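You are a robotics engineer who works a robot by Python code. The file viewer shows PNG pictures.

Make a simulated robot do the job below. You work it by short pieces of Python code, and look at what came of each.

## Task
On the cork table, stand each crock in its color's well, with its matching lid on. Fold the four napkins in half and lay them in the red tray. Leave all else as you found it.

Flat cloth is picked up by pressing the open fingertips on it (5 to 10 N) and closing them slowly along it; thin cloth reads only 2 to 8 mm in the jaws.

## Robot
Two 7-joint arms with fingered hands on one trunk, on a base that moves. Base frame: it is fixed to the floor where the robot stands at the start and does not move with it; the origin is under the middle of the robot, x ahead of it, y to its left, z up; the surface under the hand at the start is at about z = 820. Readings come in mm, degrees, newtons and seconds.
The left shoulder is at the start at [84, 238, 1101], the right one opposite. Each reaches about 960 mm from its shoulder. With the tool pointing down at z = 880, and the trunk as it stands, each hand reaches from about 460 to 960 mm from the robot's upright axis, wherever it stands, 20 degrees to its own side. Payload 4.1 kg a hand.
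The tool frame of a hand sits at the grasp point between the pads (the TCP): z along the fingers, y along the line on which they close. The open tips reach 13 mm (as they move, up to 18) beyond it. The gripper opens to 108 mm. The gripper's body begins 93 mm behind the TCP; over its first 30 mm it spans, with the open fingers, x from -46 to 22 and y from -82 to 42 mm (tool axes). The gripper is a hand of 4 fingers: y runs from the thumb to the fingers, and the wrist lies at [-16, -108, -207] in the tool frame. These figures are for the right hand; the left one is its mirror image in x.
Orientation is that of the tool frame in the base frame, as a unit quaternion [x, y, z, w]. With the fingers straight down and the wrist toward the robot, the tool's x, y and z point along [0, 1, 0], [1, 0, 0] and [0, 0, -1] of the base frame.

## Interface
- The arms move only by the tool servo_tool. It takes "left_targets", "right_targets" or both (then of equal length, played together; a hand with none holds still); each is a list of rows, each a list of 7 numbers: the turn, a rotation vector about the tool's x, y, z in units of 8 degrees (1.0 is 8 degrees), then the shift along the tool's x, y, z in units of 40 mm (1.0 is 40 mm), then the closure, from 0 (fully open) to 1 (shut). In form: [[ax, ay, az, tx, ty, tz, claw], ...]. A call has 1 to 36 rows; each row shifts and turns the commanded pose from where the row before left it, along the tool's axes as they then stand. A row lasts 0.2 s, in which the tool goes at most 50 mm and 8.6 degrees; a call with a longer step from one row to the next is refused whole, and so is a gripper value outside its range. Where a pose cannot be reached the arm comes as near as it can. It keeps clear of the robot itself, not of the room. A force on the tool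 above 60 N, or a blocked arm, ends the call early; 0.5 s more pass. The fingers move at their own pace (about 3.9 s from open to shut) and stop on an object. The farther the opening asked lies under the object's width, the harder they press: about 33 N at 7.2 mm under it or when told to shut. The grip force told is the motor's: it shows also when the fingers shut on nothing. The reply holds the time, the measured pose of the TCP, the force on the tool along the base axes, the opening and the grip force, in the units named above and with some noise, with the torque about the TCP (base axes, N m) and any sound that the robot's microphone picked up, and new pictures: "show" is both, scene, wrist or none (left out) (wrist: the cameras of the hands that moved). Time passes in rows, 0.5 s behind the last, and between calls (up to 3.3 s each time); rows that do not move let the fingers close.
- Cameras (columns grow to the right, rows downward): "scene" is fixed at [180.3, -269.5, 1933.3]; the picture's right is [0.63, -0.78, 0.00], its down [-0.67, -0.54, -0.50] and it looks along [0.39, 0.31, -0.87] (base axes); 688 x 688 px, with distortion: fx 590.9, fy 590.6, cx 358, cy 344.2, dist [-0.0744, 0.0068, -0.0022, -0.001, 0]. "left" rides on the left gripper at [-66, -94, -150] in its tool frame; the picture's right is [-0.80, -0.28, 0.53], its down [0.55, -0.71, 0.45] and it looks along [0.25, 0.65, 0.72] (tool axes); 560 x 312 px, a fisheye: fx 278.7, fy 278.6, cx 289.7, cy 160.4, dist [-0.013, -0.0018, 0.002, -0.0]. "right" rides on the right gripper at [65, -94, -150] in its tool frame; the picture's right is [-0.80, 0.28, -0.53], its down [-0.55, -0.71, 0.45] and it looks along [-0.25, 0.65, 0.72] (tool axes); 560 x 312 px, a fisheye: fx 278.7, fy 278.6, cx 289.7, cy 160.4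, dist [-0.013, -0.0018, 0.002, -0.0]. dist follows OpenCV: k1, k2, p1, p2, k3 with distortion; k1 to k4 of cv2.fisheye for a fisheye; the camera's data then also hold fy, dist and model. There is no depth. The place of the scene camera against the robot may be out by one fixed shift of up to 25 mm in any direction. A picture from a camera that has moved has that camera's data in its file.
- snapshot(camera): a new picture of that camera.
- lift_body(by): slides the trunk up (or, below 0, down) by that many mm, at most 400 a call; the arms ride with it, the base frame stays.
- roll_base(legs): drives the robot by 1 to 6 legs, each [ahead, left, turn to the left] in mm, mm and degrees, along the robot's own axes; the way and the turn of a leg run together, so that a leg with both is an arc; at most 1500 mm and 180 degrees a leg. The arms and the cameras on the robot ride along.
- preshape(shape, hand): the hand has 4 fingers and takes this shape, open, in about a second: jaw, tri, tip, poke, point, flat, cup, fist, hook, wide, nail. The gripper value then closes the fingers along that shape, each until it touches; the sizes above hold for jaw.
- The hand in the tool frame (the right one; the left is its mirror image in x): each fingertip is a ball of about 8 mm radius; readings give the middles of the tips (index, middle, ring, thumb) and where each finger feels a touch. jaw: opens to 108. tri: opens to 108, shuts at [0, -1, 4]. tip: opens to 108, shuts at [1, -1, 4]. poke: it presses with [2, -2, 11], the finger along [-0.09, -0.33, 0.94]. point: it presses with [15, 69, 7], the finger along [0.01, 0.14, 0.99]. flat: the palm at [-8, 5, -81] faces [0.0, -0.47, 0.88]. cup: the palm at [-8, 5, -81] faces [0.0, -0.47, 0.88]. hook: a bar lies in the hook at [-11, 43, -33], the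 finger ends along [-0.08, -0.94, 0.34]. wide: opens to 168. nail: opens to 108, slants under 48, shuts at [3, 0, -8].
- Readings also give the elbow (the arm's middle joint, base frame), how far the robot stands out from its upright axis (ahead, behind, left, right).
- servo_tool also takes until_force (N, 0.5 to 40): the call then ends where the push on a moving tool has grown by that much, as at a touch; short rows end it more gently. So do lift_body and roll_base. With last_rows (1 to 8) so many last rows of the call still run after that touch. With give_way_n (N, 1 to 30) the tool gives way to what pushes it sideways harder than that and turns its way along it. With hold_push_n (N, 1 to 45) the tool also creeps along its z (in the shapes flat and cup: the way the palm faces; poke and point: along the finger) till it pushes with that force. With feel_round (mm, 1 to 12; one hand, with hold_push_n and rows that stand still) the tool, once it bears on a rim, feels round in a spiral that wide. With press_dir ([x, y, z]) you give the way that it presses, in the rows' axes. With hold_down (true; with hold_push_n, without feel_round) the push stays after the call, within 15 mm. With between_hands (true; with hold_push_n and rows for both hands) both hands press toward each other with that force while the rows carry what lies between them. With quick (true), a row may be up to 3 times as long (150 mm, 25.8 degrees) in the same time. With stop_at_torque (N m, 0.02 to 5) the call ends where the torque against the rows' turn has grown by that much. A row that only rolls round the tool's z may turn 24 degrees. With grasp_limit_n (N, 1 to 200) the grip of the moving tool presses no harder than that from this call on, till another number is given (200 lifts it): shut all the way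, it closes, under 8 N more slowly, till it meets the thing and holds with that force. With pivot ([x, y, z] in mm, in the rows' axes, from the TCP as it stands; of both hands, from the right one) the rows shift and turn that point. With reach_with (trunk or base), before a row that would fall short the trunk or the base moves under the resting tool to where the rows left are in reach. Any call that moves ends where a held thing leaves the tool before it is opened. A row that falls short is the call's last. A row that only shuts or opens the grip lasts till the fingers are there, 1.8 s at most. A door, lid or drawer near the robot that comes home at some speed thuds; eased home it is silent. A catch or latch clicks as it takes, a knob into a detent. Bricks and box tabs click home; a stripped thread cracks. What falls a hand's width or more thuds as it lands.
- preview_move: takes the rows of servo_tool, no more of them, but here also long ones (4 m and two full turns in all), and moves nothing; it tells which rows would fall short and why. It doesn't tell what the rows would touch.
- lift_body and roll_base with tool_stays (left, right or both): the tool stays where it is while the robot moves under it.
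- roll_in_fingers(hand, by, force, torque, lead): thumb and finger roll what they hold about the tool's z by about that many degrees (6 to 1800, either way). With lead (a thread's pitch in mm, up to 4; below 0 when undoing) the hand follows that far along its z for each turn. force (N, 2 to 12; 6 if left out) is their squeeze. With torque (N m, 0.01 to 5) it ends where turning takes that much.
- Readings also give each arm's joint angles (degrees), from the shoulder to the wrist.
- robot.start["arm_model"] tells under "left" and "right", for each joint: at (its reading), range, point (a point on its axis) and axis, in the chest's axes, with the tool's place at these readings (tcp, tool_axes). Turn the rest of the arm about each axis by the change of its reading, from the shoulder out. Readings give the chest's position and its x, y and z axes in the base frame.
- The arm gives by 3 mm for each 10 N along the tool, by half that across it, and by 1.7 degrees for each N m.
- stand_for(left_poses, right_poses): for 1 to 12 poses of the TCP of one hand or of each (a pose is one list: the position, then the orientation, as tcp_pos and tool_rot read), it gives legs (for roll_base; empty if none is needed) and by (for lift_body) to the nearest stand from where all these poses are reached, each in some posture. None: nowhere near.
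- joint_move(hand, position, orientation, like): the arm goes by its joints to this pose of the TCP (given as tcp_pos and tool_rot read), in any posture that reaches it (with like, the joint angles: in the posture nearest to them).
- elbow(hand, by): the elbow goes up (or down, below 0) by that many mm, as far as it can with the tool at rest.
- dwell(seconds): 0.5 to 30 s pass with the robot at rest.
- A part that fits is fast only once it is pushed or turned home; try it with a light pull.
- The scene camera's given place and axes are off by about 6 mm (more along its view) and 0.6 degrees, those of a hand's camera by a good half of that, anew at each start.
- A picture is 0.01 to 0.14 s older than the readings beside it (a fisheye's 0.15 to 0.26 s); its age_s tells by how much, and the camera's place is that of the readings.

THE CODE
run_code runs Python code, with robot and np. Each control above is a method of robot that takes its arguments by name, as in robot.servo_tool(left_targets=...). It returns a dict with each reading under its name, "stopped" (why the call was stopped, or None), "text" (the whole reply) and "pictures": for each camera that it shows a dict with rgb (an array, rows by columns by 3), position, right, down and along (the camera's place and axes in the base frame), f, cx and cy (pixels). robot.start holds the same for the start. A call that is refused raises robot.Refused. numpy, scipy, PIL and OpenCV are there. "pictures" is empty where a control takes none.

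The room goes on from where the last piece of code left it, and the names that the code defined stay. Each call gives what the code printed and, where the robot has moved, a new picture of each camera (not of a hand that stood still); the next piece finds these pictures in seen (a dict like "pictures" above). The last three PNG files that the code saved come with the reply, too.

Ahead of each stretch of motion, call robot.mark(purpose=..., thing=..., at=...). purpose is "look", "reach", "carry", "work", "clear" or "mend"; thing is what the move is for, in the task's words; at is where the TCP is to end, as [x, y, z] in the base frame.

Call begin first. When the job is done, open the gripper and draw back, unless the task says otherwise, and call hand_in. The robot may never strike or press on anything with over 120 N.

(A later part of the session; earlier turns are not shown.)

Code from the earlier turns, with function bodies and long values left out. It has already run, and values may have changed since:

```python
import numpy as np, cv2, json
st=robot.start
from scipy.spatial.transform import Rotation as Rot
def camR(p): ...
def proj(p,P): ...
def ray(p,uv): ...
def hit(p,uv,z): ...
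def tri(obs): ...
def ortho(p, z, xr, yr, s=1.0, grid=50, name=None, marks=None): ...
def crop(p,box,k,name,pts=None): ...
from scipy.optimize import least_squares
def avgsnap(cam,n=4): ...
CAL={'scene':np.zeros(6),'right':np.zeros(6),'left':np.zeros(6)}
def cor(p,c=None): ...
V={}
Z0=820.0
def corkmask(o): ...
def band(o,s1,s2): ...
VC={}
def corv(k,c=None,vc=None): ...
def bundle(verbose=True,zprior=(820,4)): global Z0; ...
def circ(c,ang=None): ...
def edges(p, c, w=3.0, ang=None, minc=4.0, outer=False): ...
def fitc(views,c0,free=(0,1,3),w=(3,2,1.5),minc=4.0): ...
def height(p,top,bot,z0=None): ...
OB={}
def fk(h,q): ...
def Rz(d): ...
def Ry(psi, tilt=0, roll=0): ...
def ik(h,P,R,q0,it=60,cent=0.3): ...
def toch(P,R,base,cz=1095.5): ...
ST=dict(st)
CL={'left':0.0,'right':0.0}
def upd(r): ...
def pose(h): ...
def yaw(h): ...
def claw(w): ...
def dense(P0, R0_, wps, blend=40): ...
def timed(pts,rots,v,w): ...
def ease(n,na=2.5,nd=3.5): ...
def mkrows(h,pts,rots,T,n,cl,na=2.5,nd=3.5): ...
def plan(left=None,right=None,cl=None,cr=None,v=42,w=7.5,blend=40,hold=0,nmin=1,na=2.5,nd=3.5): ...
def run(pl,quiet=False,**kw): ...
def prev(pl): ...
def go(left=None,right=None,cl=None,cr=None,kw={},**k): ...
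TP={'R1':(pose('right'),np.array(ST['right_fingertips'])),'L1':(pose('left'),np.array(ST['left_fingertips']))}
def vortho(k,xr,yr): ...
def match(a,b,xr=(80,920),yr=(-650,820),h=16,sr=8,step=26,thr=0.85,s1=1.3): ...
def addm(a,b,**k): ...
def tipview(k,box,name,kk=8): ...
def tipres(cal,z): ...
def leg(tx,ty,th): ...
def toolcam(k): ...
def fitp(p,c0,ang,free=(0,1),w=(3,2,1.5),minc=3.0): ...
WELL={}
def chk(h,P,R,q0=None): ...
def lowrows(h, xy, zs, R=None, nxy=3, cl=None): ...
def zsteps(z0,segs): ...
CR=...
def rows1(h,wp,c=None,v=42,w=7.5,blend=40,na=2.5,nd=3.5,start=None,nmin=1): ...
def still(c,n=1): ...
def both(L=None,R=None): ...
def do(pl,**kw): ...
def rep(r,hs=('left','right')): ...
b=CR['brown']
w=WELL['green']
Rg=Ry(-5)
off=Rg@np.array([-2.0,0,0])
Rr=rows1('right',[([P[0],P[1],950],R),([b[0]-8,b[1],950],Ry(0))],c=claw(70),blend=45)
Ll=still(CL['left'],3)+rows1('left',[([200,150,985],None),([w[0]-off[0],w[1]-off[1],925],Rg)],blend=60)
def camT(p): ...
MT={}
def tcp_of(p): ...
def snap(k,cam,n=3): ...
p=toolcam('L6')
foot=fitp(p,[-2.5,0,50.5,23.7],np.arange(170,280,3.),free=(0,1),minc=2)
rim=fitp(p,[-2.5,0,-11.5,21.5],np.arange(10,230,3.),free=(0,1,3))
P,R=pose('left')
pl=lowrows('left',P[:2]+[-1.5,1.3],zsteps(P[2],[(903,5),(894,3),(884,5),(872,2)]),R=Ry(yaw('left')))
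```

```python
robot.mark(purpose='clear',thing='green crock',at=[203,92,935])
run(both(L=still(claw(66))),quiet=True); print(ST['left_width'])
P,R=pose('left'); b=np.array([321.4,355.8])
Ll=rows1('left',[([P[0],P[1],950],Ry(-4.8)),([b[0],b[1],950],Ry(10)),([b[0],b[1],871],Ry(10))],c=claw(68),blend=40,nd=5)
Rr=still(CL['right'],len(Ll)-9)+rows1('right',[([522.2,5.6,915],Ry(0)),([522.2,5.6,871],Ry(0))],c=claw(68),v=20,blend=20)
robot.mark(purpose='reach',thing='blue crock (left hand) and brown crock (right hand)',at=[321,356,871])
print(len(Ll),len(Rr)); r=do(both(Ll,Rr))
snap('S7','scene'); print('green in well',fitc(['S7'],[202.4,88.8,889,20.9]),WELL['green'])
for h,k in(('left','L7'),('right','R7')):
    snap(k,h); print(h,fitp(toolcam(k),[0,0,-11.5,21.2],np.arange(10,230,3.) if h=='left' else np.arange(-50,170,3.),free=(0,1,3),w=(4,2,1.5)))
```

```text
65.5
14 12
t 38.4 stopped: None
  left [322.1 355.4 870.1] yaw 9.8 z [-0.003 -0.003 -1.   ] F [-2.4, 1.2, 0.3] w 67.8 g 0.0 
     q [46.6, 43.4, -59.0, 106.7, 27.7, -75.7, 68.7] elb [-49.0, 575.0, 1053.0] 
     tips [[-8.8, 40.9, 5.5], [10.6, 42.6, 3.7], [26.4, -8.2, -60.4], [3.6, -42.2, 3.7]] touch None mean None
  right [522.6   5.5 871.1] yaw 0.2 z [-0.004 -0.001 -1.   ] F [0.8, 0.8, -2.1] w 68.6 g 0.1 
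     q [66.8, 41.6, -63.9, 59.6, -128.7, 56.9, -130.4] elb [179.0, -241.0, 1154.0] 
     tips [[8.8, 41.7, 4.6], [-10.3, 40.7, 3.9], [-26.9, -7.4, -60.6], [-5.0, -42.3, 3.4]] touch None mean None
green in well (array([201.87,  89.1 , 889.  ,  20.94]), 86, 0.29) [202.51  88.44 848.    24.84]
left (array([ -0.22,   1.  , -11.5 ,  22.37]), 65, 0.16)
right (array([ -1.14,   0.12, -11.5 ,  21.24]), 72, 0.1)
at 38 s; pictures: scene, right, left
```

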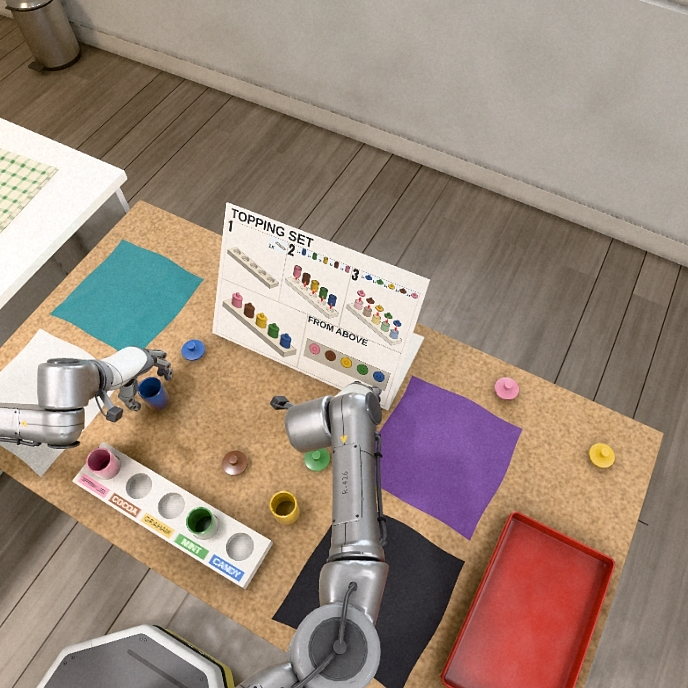

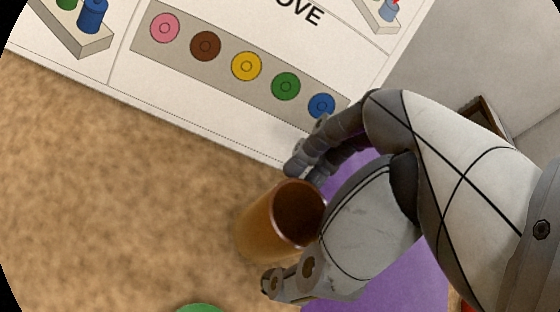

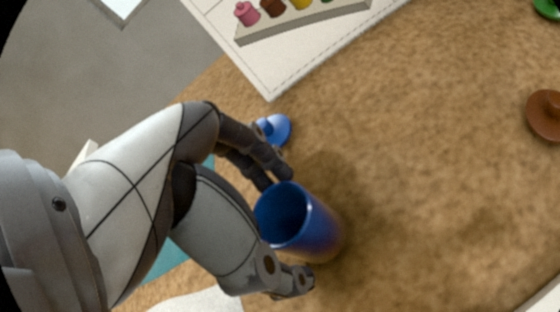

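```python
def touchc(h,r=None):
    t=np.array([x for x in (r or ST)[h+'_touch'] if x is not None])
    s=least_squares(lambda c:np.linalg.norm(t[:,:2]-c[:2],axis=1)-c[2],[0,0,20]); return s.x.round(2)
r=run(both(still(1.0),still(1.0)),grasp_limit_n=15); tl=touchc('left'); tr=touchc('right'); print(tl,tr)
assert 35<ST['left_width']<46 and 35<ST['right_width']<46
P,R=pose('left'); w=WELL['blue']; Rg=Ry(-5); off=Rg@np.r_[tl[:2],0]
robot.mark(purpose='carry',thing='blue crock to the blue well',at=[float(w[0]),float(w[1]),878])
Ll=rows1('left',[([P[0],P[1],968],R),([w[0]-off[0],w[1]-off[1],968],Rg),([w[0]-off[0],w[1]-off[1],916],Rg)],blend=35,nd=4)
r=do(both(Ll)); print(touchc('left'))
snap('L8','left',4); snap('S8','scene')
```

```text
t 40.3 stopped: None
  left [322.  355.4 869.9] yaw 9.8 z [-0.004 -0.005 -1.   ] F [-2.1, 1.1, 0.3] w 39.7 g 14.7 
     q [46.6, 43.4, -59.0, 106.7, 27.7, -75.7, 68.7] elb [-49.0, 575.0, 1053.0] 
     tips [[-10.4, 26.2, 3.5], [8.4, 26.9, 3.9], [26.8, -7.1, -65.2], [1.8, -30.6, 3.0]] touch [[-8.4, 21.8, 4.3], [7.2, 22.3, 4.1], None, [1.9, -24.5, 3.4]] mean [-2.27, 1.23, 0.35]
  right [522.5   5.7 870.9] yaw 0.2 z [-0.004 -0.001 -1.   ] F [0.8, 0.9, -2.1] w 39.5 g 15.2 
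     q [66.8, 41.6, -63.9, 59.7, -128.7, 56.9, -130.4] elb [179.0, -241.0, 1154.0] 
     tips [[10.5, 26.7, 4.2], [-8.6, 27.2, 4.5], [-27.5, -8.0, -65.3], [-2.0, -30.1, 2.7]] touch [[8.4, 22.5, 4.3], [-8.0, 21.4, 4.3], None, [-1.6, -24.4, 2.9]] mean [0.77, 0.78, -2.08]
[ 0.13 -0.6  23.97] [ 1.71 -0.59 24.04]
t 44.6 stopped: None
  left [217.1  13.2 914.8] yaw -4.6 z [ 0.003 -0.    -1.   ] F [-1.2, 1.9, 0.9] w 39.7 g 14.9 
     q [63.3, 12.0, -77.1, 111.7, 25.9, -96.8, 88.2] elb [67.0, 371.0, 1061.0] 
     tips [[-9.2, 27.3, 3.8], [8.4, 26.9, 3.9], [27.2, -4.3, -71.1], [1.8, -30.6, 3.0]] touch [[-7.4, 22.5, 4.2], [7.2, 22.2, 3.8], None, [1.7, -23.8, 2.8]] mean None
[-0.56 -0.2  23.71]
at 45 s; pictures: scene, right, left
```

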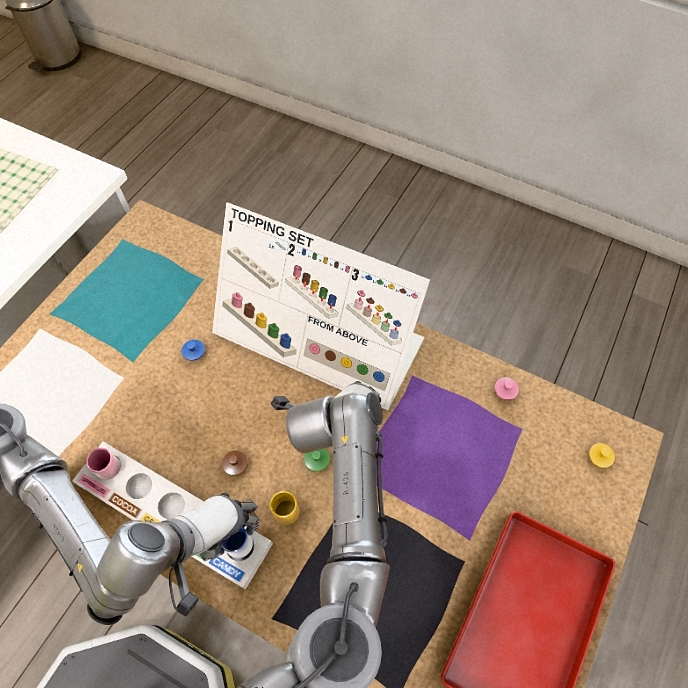

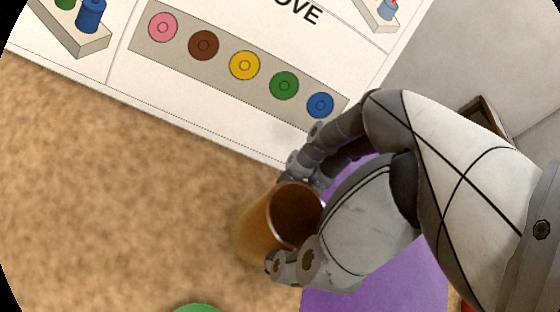

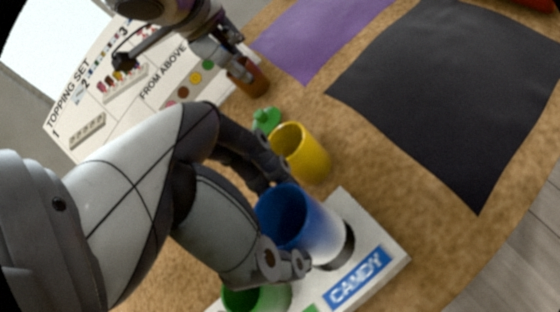

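```python
def crockoff(k,name,tc,zf=50.0):
    h=V[k]['cam']; p=toolcam(k); (P,R),_=TP[k]
    dcam=V[k]['position'][:2]-WELL[name][:2]; a0=np.degrees(np.arctan2(dcam[1],dcam[0]))
    wl=fitp(cor(V[k]),np.r_[WELL[name][:2],847.7,24.9],np.arange(a0-65,a0+65,3.),free=(0,1),w=(2.5,1.5),minc=2)
    foot=fitp(p,[tc[0],tc[1],zf,23.3],np.arange(170,280,3.) if h=='left' else np.arange(-100,10,3.),free=(0,1),w=(3,1.5),minc=2)
    F=(P+R@foot[0][:3]); T=P+R@np.r_[tc[:2],zf]
    print('TCP',P.round(1),'well cam',wl,'well scene',WELL[name][:2],'\nfoot',foot,F.round(2),'touch',T.round(2),'\nmove by foot',(wl[0][:2]-F[:2]).round(2),'by touch',(wl[0][:2]-T[:2]).round(2))
    c=proj(p,foot[0][:3]).astype(int); crop(V[k],(c[0]-70,c[1]-70,c[0]+70,c[1]+60),7,'a.png',np.r_[proj(p,circ(foot[0])),proj(cor(V[k]),circ(wl[0]))])
crockoff('L8','blue',(tl+touchc('left'))/2)
```

```text
TCP [217.1  13.4 914.8] well cam (array([214.72,  14.64, 847.7 ,  24.9 ]), 44, 0.1) well scene [216.04  13.9 ] 
foot (array([-0.  , -0.41, 50.  , 23.3 ]), 37, 0.1) [216.77  13.45 864.75] touch [216.76  13.23 864.75] 
move by foot [-2.05  1.19] by touch [-2.04  1.41]
at 45 s; pictures: a.png
```

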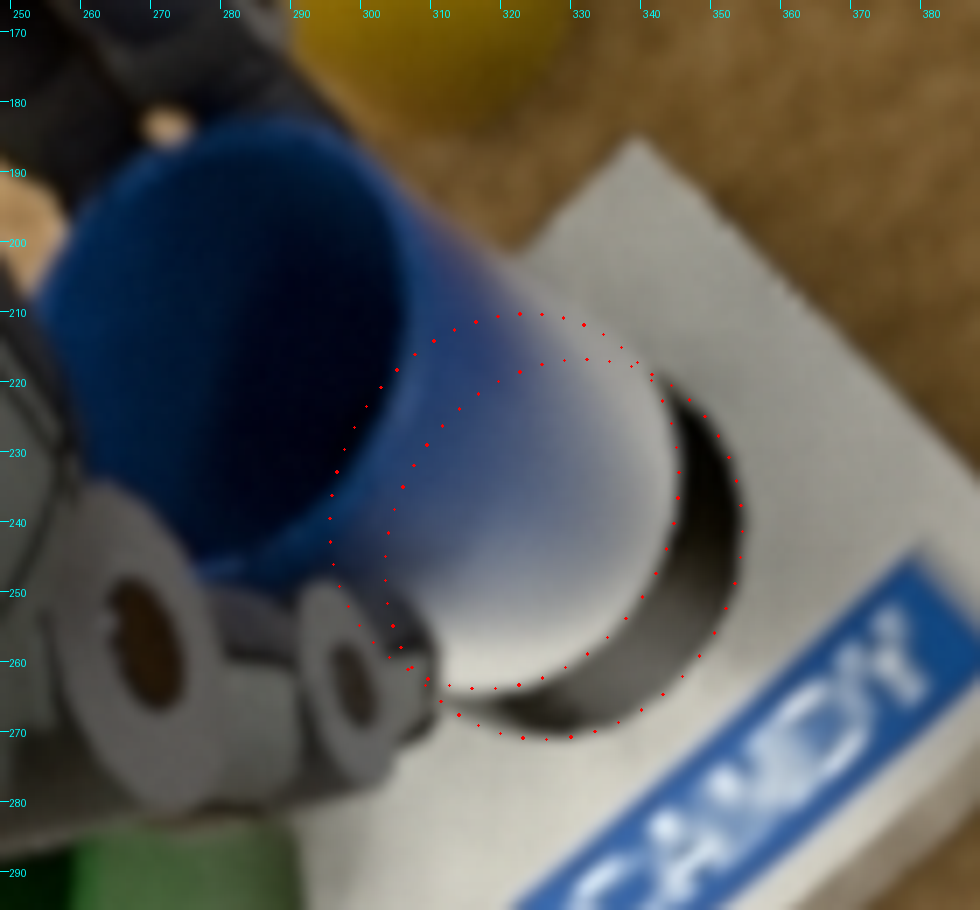

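```python
P,R=pose('left')
robot.mark(purpose='carry',thing='blue crock into the blue well',at=[215.3,14.6,877])
r=run(lowrows('left',P[:2]+[-1.8,1.2],zsteps(P[2],[(903,4),(894,3),(883,5),(871,2)]),R=Ry(yaw('left'))),until_force=6)
LID={}
for n,vs in (('blue',['S4']),('brown',['S4']),('green',['S3','R3','R0']),('pink',['S4','R1','R2']),('yellow',['S4'])):
    c=OB['l_'+n]; LID[n]=fitc(vs,[c[0]+2,c[1]-1,830.5,25],w=(4,2,1.5),free=(0,1,3) if len(vs)==1 else (0,1,2,3))[0]; print(n,LID[n])
assert ST['left_tcp_pos'][2]<881
robot.mark(purpose='clear',thing='blue crock',at=[215,15,935])
run(both(L=still(claw(66))),quiet=True); print(ST['left_width'])
P,R=pose('left'); b=LID['blue']
Ll=rows1('left',[([P[0],P[1],950],Ry(-4.8)),([b[0]-45,b[1]+5,945],Ry(10))],c=lambda i,n: claw(66) if i<5 else claw(40),blend=45)
P,R=pose('right'); w=WELL['brown']; Rg=Ry(15); tr=(tr+touchc('right'))/2; off=Rg@np.r_[tr[:2],0]
Rr=still(CL['right'],len(Ll)-7)+rows1('right',[([P[0]-3,P[1],968],R),([w[0]-off[0],w[1]-off[1],968],Rg),([w[0]-off[0],w[1]-off[1],916],Rg)],blend=35,nd=4)
pl=both(Ll,Rr); prev(pl)
```

```text
t 48.1 stopped: stopped in row 15 (left hand): the force on the tool changed by as much as was asked; the commanded pose now lies on the row's line, as far along as the tool got
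  left [215.5  15.1 877.6] yaw -4.6 z [ 0.003 -0.    -1.   ] F [-0.4, 0.2, 2.3] w 40.3 g 14.8 
     q [60.9, 12.1, -80.5, 109.2, 22.6, -93.1, 88.9] elb [57.0, 375.0, 1045.0] 
     tips [[-9.2, 27.3, 3.8], [8.4, 26.9, 3.9], [27.2, -4.3, -71.1], [2.4, -29.2, 3.2]] touch [[-7.4, 22.5, 3.2], [7.0, 21.4, 4.6], None, [2.1, -23.9, 3.4]] mean None
blue [447.74 382.16 830.5   24.68]
brown [323.94 136.87 830.5   24.39]
green [429.91  18.64 830.33  24.72]
pink [ 787.46 -190.01  830.69   25.  ]
yellow [ 780.1  -415.72  830.5    25.11]
66.3
25 rows; every row is in reach
left fingertips at the last pose, as now bent (base frame): [[446.0, 383.0, 941.0], [443.0, 403.0, 942.0], [392.0, 411.0, 1006.0], [363.0, 383.0, 942.0]]
right fingertips at the last pose, as now bent (base frame): [[200.0, 255.0, 910.0], [205.0, 237.0, 911.0], [179.0, 211.0, 986.0], [149.0, 229.0, 912.0]]
at 50 s; pictures: scene, left
```

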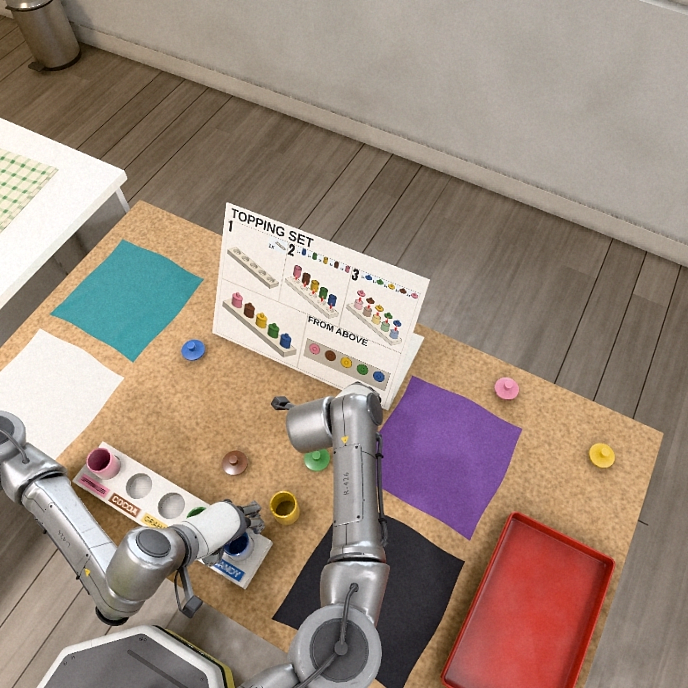

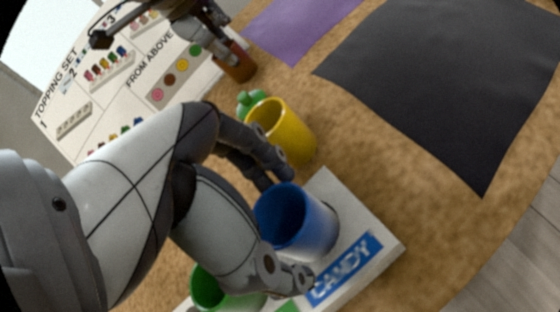

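```python
P,R=pose('left'); b=LID['blue']
Ll=rows1('left',[([P[0],P[1],950],Ry(-4.8)),([b[0]-15,b[1],935],Ry(10))],c=lambda i,n: claw(66) if i<5 else claw(40),blend=45)
pl=both(Ll,Rr)
robot.mark(purpose='carry',thing='brown crock to the brown well (right); left hand on to the blue lid',at=[float(w[0]),float(w[1]),878])
r=do(pl); print(touchc('right'),tr)
snap('R9','right',4); snap('S9','scene'); snap('L9','left')
crockoff('R9','brown',(tr+touchc('right'))/2,51)
```

```text
t 55.7 stopped: None
  left [434.6 380.6 936.1] yaw 9.8 z [-0.     0.006 -1.   ] F [-1.1, 1.1, -0.2] w 40.5 g 0.1 
     q [62.9, 40.2, -62.5, 85.8, 41.6, -68.2, 60.2] elb [23.0, 543.0, 1128.0] 
     tips [[-9.1, 26.8, 4.0], [9.2, 28.1, 3.8], [26.8, -8.0, -60.4], [1.7, -29.6, 2.1]] touch None mean None
  right [177.3 237.9 915.6] yaw 15.0 z [ 0.  0. -1.] F [0.0, 0.5, -1.9] w 39.1 g 15.2 
     q [74.7, 24.7, -72.5, 109.0, -139.5, 93.3, -89.1] elb [193.0, -117.0, 1159.0] 
     tips [[9.8, 27.5, 4.0], [-8.6, 27.2, 4.5], [-27.0, -3.9, -71.0], [-2.0, -30.3, 2.8]] touch [[6.9, 22.8, 4.3], [-7.7, 22.2, 4.1], None, [-1.7, -24.1, 3.1]] mean None
[ 0.54 -0.27 23.93] [ 1.225 -0.705 23.96 ]
TCP [177.3 237.8 915.6] well cam (array([174.35, 237.44, 847.7 ,  24.9 ]), 44, 0.1) well scene [175.33 237.81] 
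foot (array([-0.17, -1.06, 51.  , 23.3 ]), 37, 0.12) [176.4  237.38 864.64] touch [176.68 238.55 864.64] 
move by foot [-2.05  0.06] by touch [-2.33 -1.11]
at 56 s; pictures: scene, right, left, a.png
```

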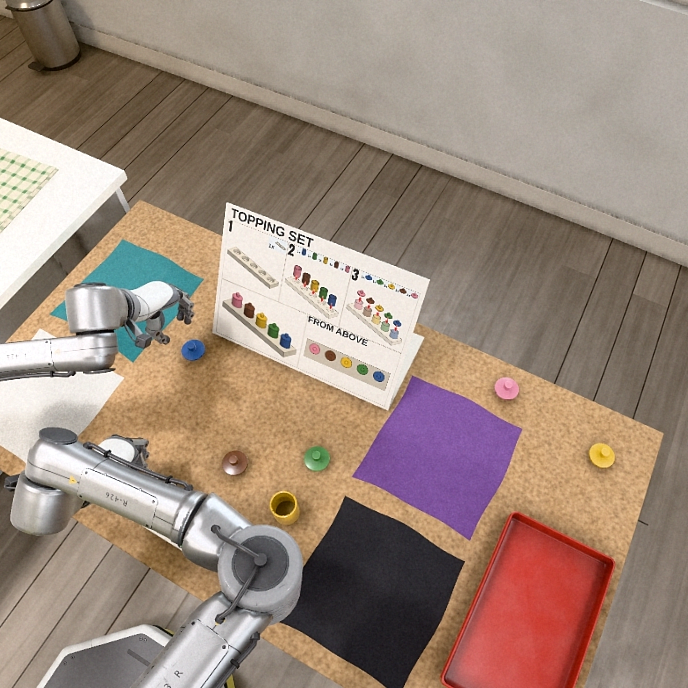

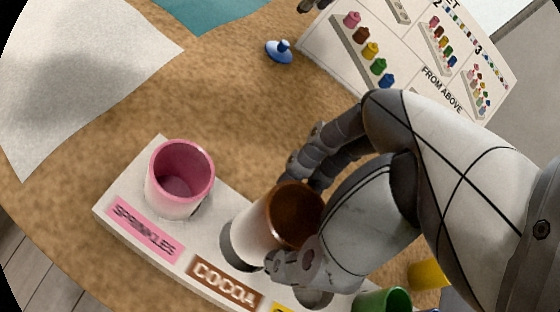

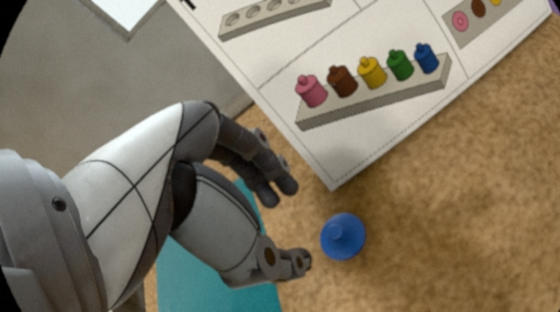

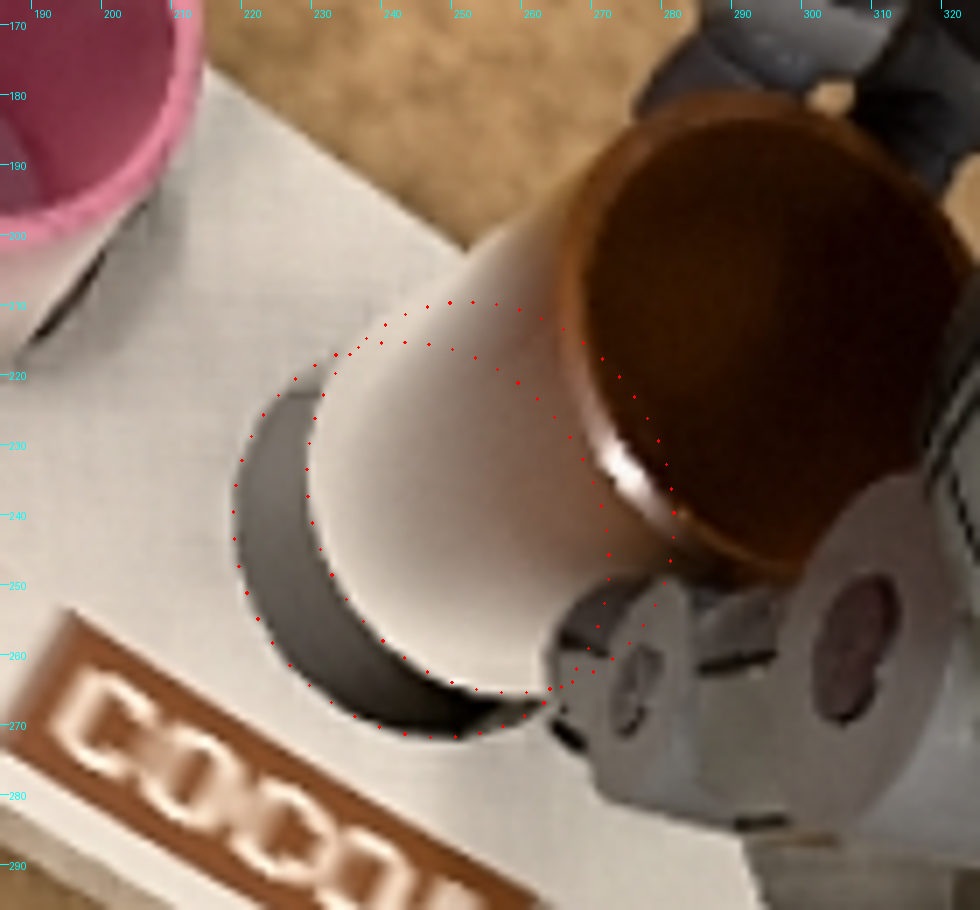

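```python
P,R=pose('right')
robot.mark(purpose='carry',thing='brown crock into the brown well',at=[176,237,878])
r=run(lowrows('right',P[:2]+[-1.4,-0.9],zsteps(P[2],[(904,4),(895,3),(884,5),(872,2)]),R=Ry(yaw('right'))),until_force=6)
assert ST['right_tcp_pos'][2]<881
robot.mark(purpose='clear',thing='brown crock',at=[176,237,935])
run(both(R=still(claw(66))),quiet=True); print(ST['right_width'])
P,R=pose('right'); b=CR['yellow'][:2]+[-0.4,0]
robot.mark(purpose='reach',thing='yellow crock',at=[316,-4,871])
Rr=rows1('right',[([P[0],P[1],945],Ry(15)),([b[0],b[1],945],Ry(5)),([b[0],b[1],871],Ry(5))],c=claw(68),blend=35,nd=5)
r=do(both(R=Rr))
snap('R10','right'); snap('S10','scene'); c=fitp(toolcam('R10'),[0,0,-11.5,21.2],np.arange(-50,170,3.),free=(0,1,3),w=(4,2,1.5)); print(c)
```

```text
t 59.2 stopped: stopped in row 15 (right hand): the force on the tool changed by as much as was asked; the commanded pose now lies on the row's line, as far along as the tool got
  right [175.9 237.1 878.3] yaw 15.0 z [ 0.  0. -1.] F [-0.8, 0.0, 0.3] w 39.3 g 14.6 
     q [71.8, 23.7, -75.1, 107.5, -143.3, 91.1, -88.5] elb [187.0, -118.0, 1136.0] 
     tips [[9.8, 27.5, 4.0], [-8.6, 27.2, 4.5], [-27.0, -3.9, -71.0], [-2.0, -30.3, 2.8]] touch [[6.6, 23.1, 3.6], [-6.5, 22.2, 3.6], None, [-2.0, -23.5, 2.5]] mean None
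65.5
t 64.3 stopped: None
  right [316.   -3.8 870.6] yaw 4.9 z [-0.003 -0.    -1.   ] F [0.0, -0.1, -0.6] w 67.8 g 0.0 
     q [62.4, 58.0, -71.1, 109.0, -138.5, 70.6, -101.5] elb [139.0, -343.0, 1176.0] 
     tips [[10.1, 41.3, 3.9], [-8.4, 40.4, 3.7], [-26.5, -8.5, -60.4], [-3.9, -42.8, 2.5]] touch None mean None
(array([  0.88,   0.08, -11.5 ,  21.11]), 65, 0.1)
at 64 s; pictures: scene, right
```

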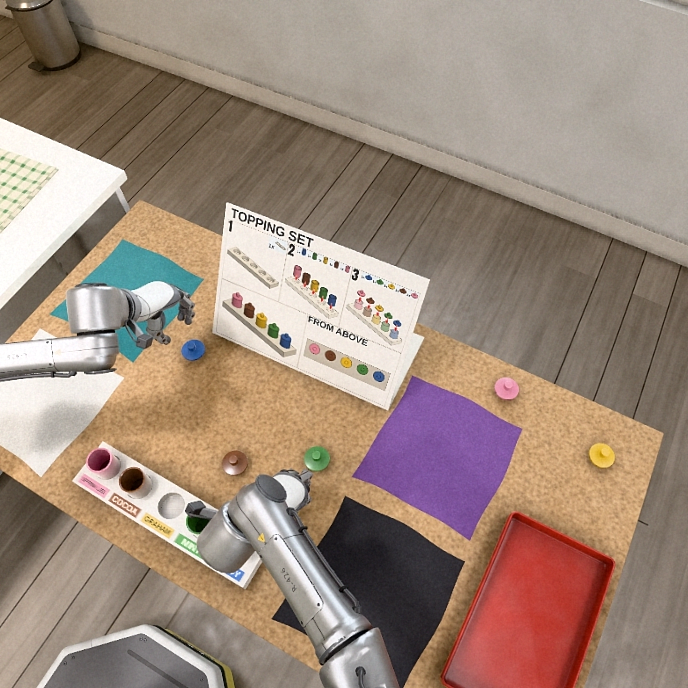

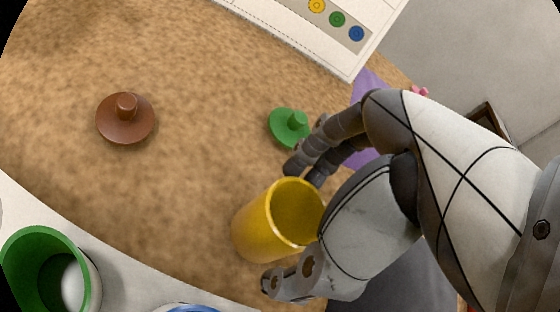

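```python
r=run(both(R=still(1.0)),grasp_limit_n=15); tr=touchc('right'); print(tr)
assert 35<ST['right_width']<46
P,R=pose('right'); w=WELL['yellow']; Rg=Ry(12); off=Rg@np.r_[tr[:2],0]+[1.3,0.7,0]
robot.mark(purpose='carry',thing='yellow crock to the yellow well',at=[float(w[0]),float(w[1]),878])
Rr=rows1('right',[([P[0],P[1],968],R),([w[0]-off[0],w[1]-off[1],968],Rg),([w[0]-off[0],w[1]-off[1],916],Rg)],blend=30,nd=4)
r=do(both(R=Rr))
snap('R11','right',4)
crockoff('R11','yellow',(tr+touchc('right'))/2,50.7)
```

```text
t 66.2 stopped: None
  right [316.   -3.8 870.4] yaw 4.9 z [-0.003 -0.    -1.   ] F [-0.1, 0.1, -0.8] w 41.0 g 14.7 
     q [62.4, 58.0, -71.1, 109.0, -138.5, 70.6, -101.5] elb [139.0, -343.0, 1176.0] 
     tips [[9.3, 27.4, 4.8], [-9.4, 27.5, 3.9], [-27.0, -6.8, -65.7], [-1.6, -30.7, 2.9]] touch [[8.6, 22.4, 3.6], [-8.4, 21.9, 3.8], None, [-1.6, -23.9, 3.2]] mean [0.01, -0.01, -0.67]
[ 0.76 -0.15 23.87]
t 69.9 stopped: None
  right [187.3 161.  917. ] yaw 12.0 z [-0.001 -0.002 -1.   ] F [0.3, 0.3, -0.6] w 39.9 g 15.6 
     q [72.3, 35.4, -72.4, 118.1, -138.6, 93.3, -87.3] elb [192.0, -190.0, 1167.0] 
     tips [[9.5, 27.1, 4.1], [-9.4, 27.5, 3.9], [-27.7, -3.6, -71.0], [-1.6, -30.7, 2.9]] touch [[8.5, 21.4, 4.4], [-7.7, 22.6, 4.5], None, [-2.2, -23.3, 3.0]] mean None
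TCP [187.3 161.  917. ] well cam (array([187.6 , 161.86, 847.7 ,  24.9 ]), 44, 0.12) well scene [188.84 163.15] 
foot (array([-1.13, -1.31, 50.7 , 23.3 ]), 37, 0.12) [186.23 159.46 866.29] touch [187.3  160.61 866.28] 
move by foot [1.37 2.4 ] by touch [0.3  1.25]
at 70 s; pictures: scene, right, a.png
```

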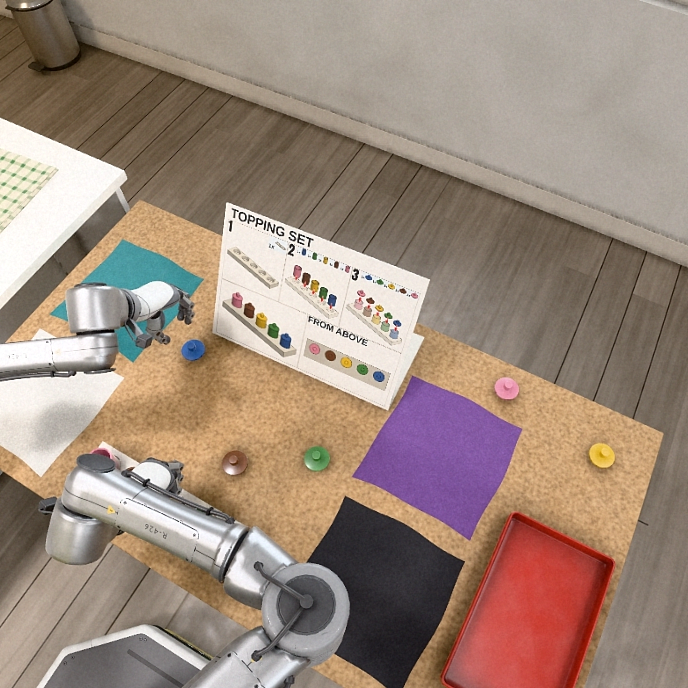

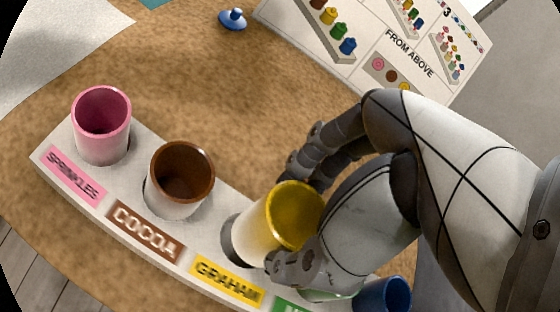

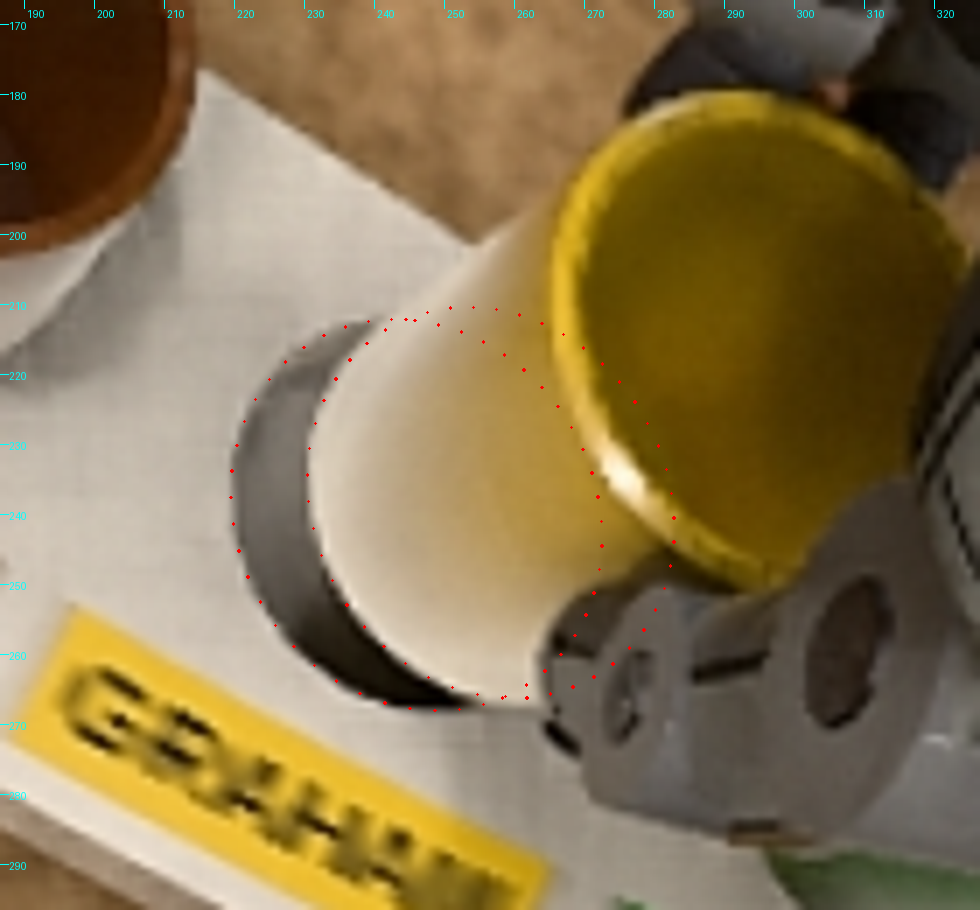

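```python
P,R=pose('right')
robot.mark(purpose='carry',thing='yellow crock into the yellow well',at=[189,162,878])
r=run(lowrows('right',P[:2]+[1.6,1.4],zsteps(P[2],[(904,4),(895,3),(884,5),(872,2)]),R=Ry(yaw('right'))),until_force=6)
addm('S4','R10'); addm('S4','L9',h=14,thr=0.75,s1=1.6); addm('S4','R9',h=13,thr=0.75,s1=1.5); addm('S4','R11',h=13,thr=0.75,s1=1.5)
bundle(False); print({k:v.round(2) for k,v in CAL.items()},Z0)
for k in ('R10','L9','R9','R11'): print(k,VC[k].round(2))
c=fitc(['S4','R10'],LID['brown'],free=(0,1,2,3)); print('brown lid',c); LID['brown']=c[0]
kn=fitp(corv('R10'),[c[0][0],c[0][1],848,7.5],None,free=(2,3),w=(3,1.5,1)); print('knob top',kn)
crop(corv('R10'),(85,80,165,155),12,'a.png',np.r_[proj(corv('R10'),circ(c[0])),proj(corv('R10'),circ(kn[0]))])
crop(corv('R11'),(205,0,260,45),16,'b.png')
crop(corv('R2'),(95,15,165,75),14,'c.png')
```

```text
t 73.7 stopped: stopped in row 16 (right hand): the force on the tool changed by as much as was asked; the commanded pose now lies on the row's line, as far along as the tool got
  right [189.4 162.9 878.2] yaw 11.9 z [ 0.003  0.    -1.   ] F [0.5, -0.5, 0.5] w 39.1 g 15.3 
     q [69.6, 34.2, -75.6, 115.9, -143.3, 90.5, -86.5] elb [187.0, -189.0, 1145.0] 
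     tips [[9.9, 25.5, 5.0], [-9.4, 27.5, 3.9], [-27.7, -3.6, -71.0], [-1.6, -30.7, 2.9]] touch [[7.1, 22.8, 3.8], [-8.7, 21.3, 4.4], None, [-1.7, -23.9, 2.6]] mean None
S4 R10 53 mean [-0.13  1.  ] sd [0.14 0.13]
S4 L9 43 mean [ 0.69 -1.37] sd [0.24 0.22]
S4 R9 47 mean [ 0.19 -0.35] sd [0.4  0.21]
S4 R11 62 mean [-0.11 -1.37] sd [0.33 0.2 ]
{'scene': array([ 8.55,  4.65,  6.61, -0.04,  0.26,  0.23]), 'right': array([-0.68, -1.33,  5.05, -0.17, -0.12,  0.49]), 'left': array([ 3.74, -2.44, -3.88,  0.06, -0.05,  0.08])} 819.8233707424884
R10 [ 0.05 -1.07  0.13 -0.    0.03 -0.02]
L9 [-0.23  0.88 -0.28  0.02  0.05  0.03]
R9 [ 0.27  0.31 -0.25  0.02  0.04 -0.03]
R11 [0.47 1.03 0.03 0.04 0.06 0.  ]
brown lid (array([323.89, 136.35, 830.68,  24.57]), 177, 0.21)
knob top (array([323.89, 136.35, 849.09,   7.81]), 76, 0.3)
at 74 s; pictures: scene, right, a.png, b.png, c.png
```

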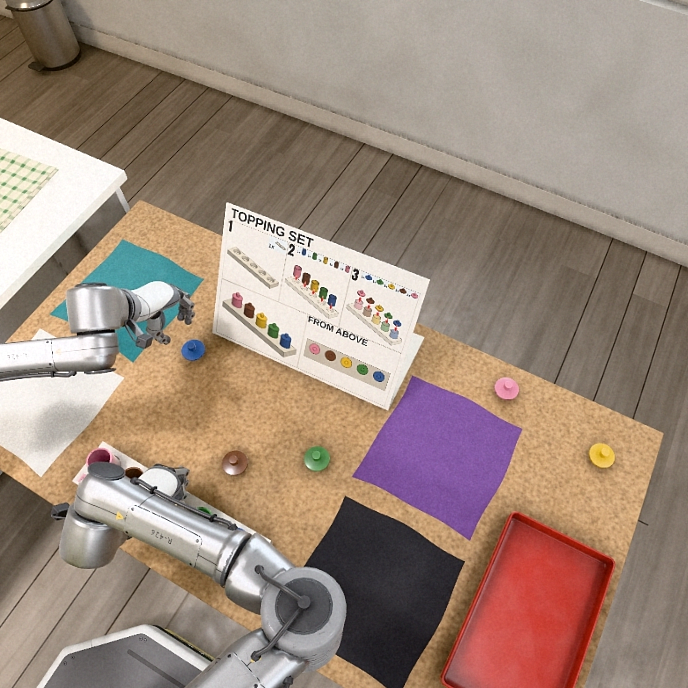

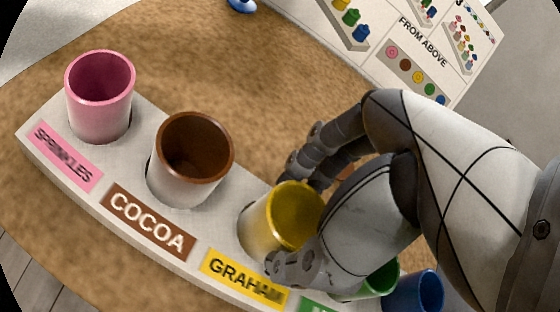

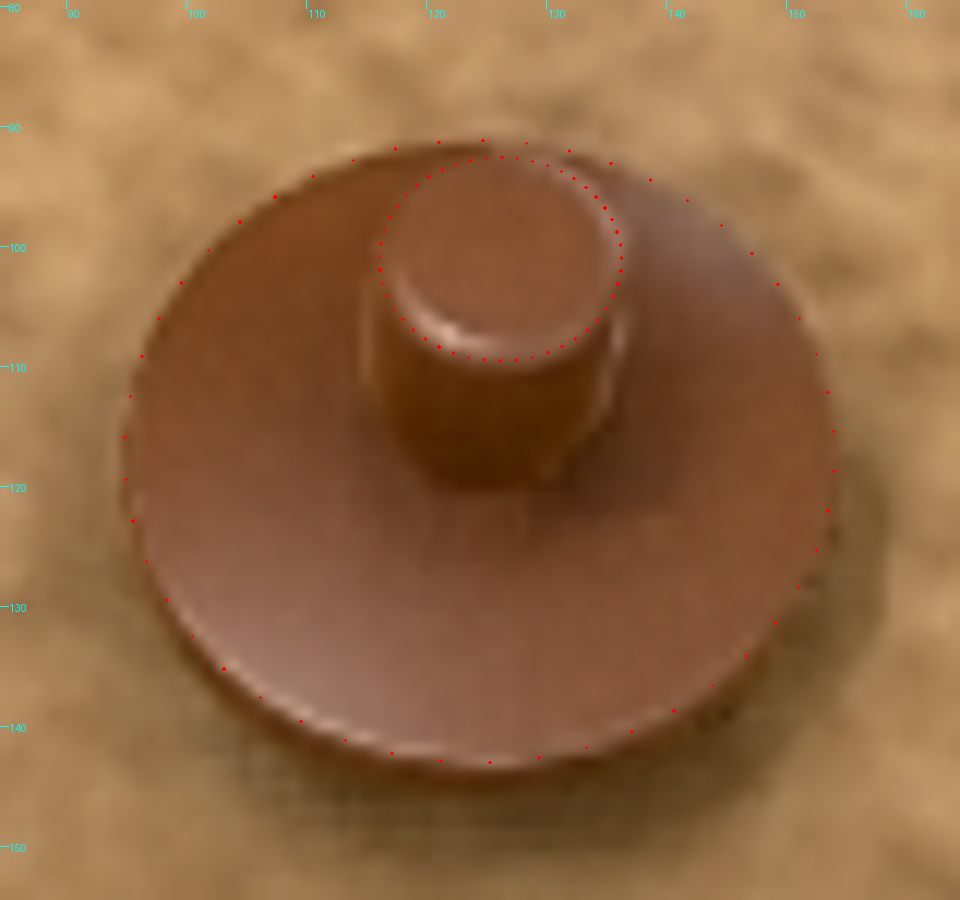

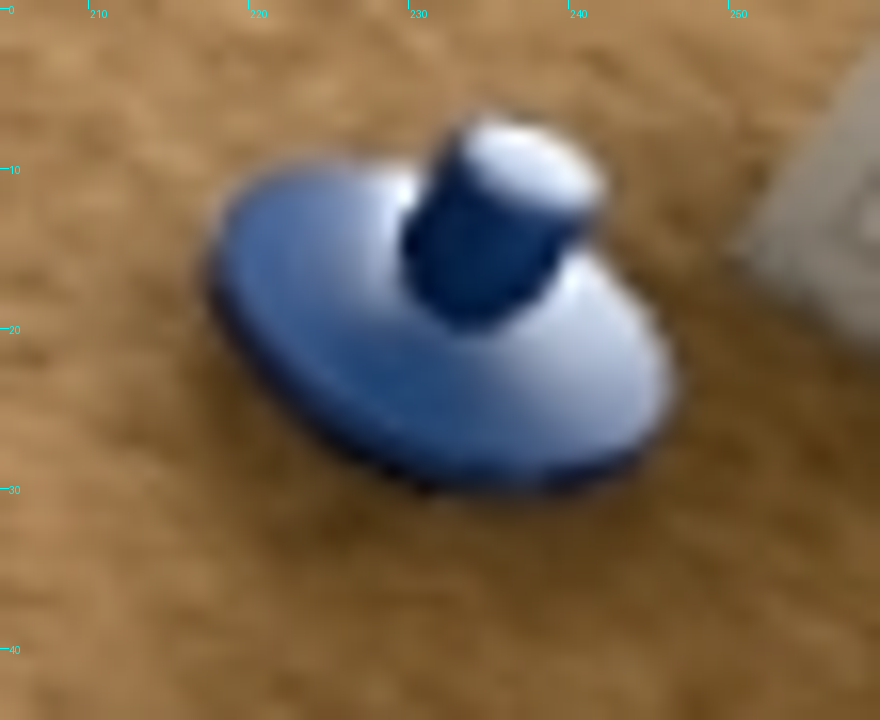

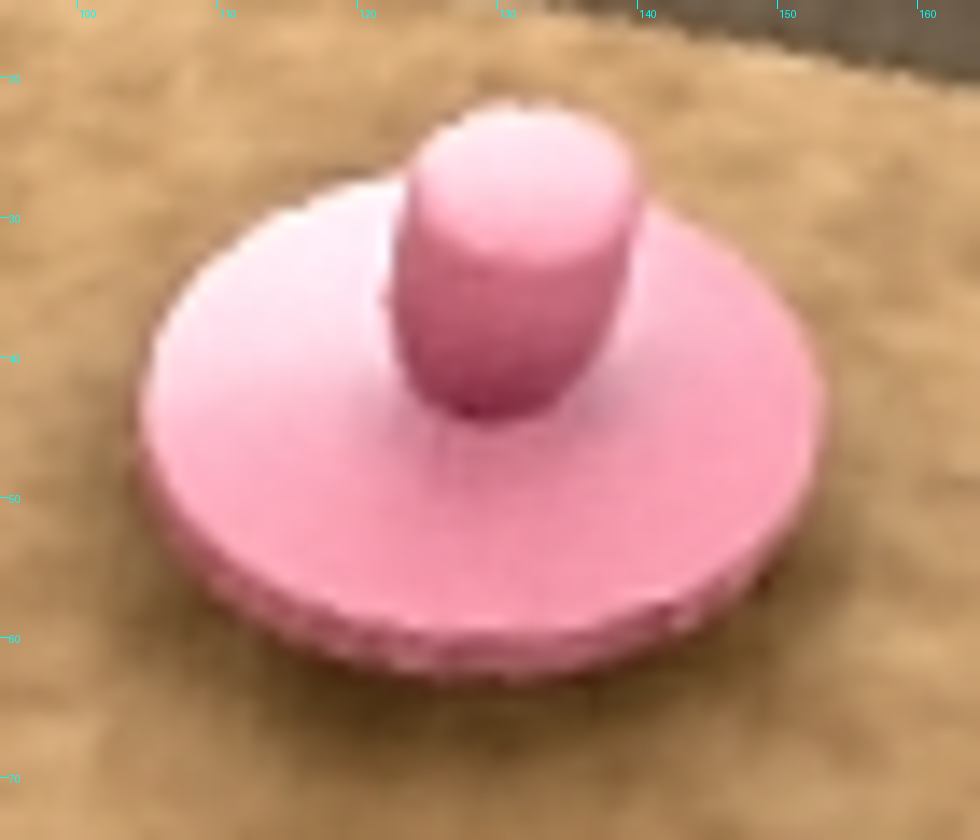

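```python
c=fitc(['S4','L9','R9'],LID['blue'],free=(0,1,2,3)); print('blue lid',c, fitp(cor(V['L9']),np.r_[LID['blue'][:2],830.3,24.8],None)); LID['blue']=c[0]
robot.mark(purpose='clear',thing='yellow crock',at=[189,163,935])
run(both(R=still(claw(66))),quiet=True); print(ST['right_width'])
P,R=pose('right'); b=LID['brown'][:2]; a=LID['blue'][:2]+[0.2,-0.5]
Rr=rows1('right',[([P[0],P[1],935],Ry(12)),([b[0],b[1],925],Ry(10)),([b[0],b[1],847.7],Ry(10))],c=lambda i,n: claw(66) if i<3 else claw(33),blend=30,nd=6,v=36)
Ll=rows1('left',[([a[0],a[1],890],Ry(10)),([a[0],a[1],847.7],Ry(10))],c=claw(33),v=18,blend=20)
Ll=still(CL['left'],max(0,len(Rr)-len(Ll)))+Ll
robot.mark(purpose='reach',thing='brown lid (right hand) and blue lid (left hand)',at=[float(b[0]),float(b[1]),848])
r=do(both(Ll,Rr))
snap('R12','right'); snap('L12','left'); snap('S12','scene')
for k in ('R12','L12'):
    p=toolcam(k); c=fitp(p,[0,0,17,24.8],None,free=(0,1),w=(3,2,1.5)); print(k,c); 
    q=proj(p,[0,0,10]).astype(int); crop(V[k],(q[0]-70,q[1]-65,q[0]+70,q[1]+65),7,k+'.png',proj(p,circ(c[0])))
```

```text
blue lid (array([447.62, 381.65, 830.48,  24.94]), 269, 0.3) (array([448.24, 380.84, 830.3 ,  24.8 ]), 90, 0.21)
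65.9
t 78.0 stopped: None
  left [448.6 381.1 847.6] yaw 9.8 z [-0.     0.006 -1.   ] F [-2.4, -0.1, 2.4] w 32.1 g 0.1 
     q [58.3, 34.1, -64.6, 74.6, 36.2, -59.3, 59.0] elb [23.0, 515.0, 1083.0] 
     tips [[-9.3, 24.1, 5.4], [10.0, 24.4, 4.1], [27.6, -8.1, -58.8], [1.7, -25.1, 3.0]] touch None mean None
  right [323.3 137.  847.1] yaw 10.3 z [-0.001  0.006 -1.   ] F [0.7, 0.5, -0.2] w 33.1 g 0.0 
     q [67.6, 38.7, -74.1, 95.4, -140.9, 71.9, -101.4] elb [182.0, -221.0, 1145.0] 
     tips [[8.9, 24.0, 4.0], [-9.1, 23.6, 3.9], [-27.6, -7.6, -60.6], [-1.5, -24.7, 3.0]] touch None mean None
R12 (array([ 0.19, -0.31, 17.  , 24.8 ]), 71, 0.29)
L12 (array([-1.13, -2.37, 17.  , 24.8 ]), 83, 0.34)
at 78 s; pictures: scene, right, left, R12.png, L12.png
```

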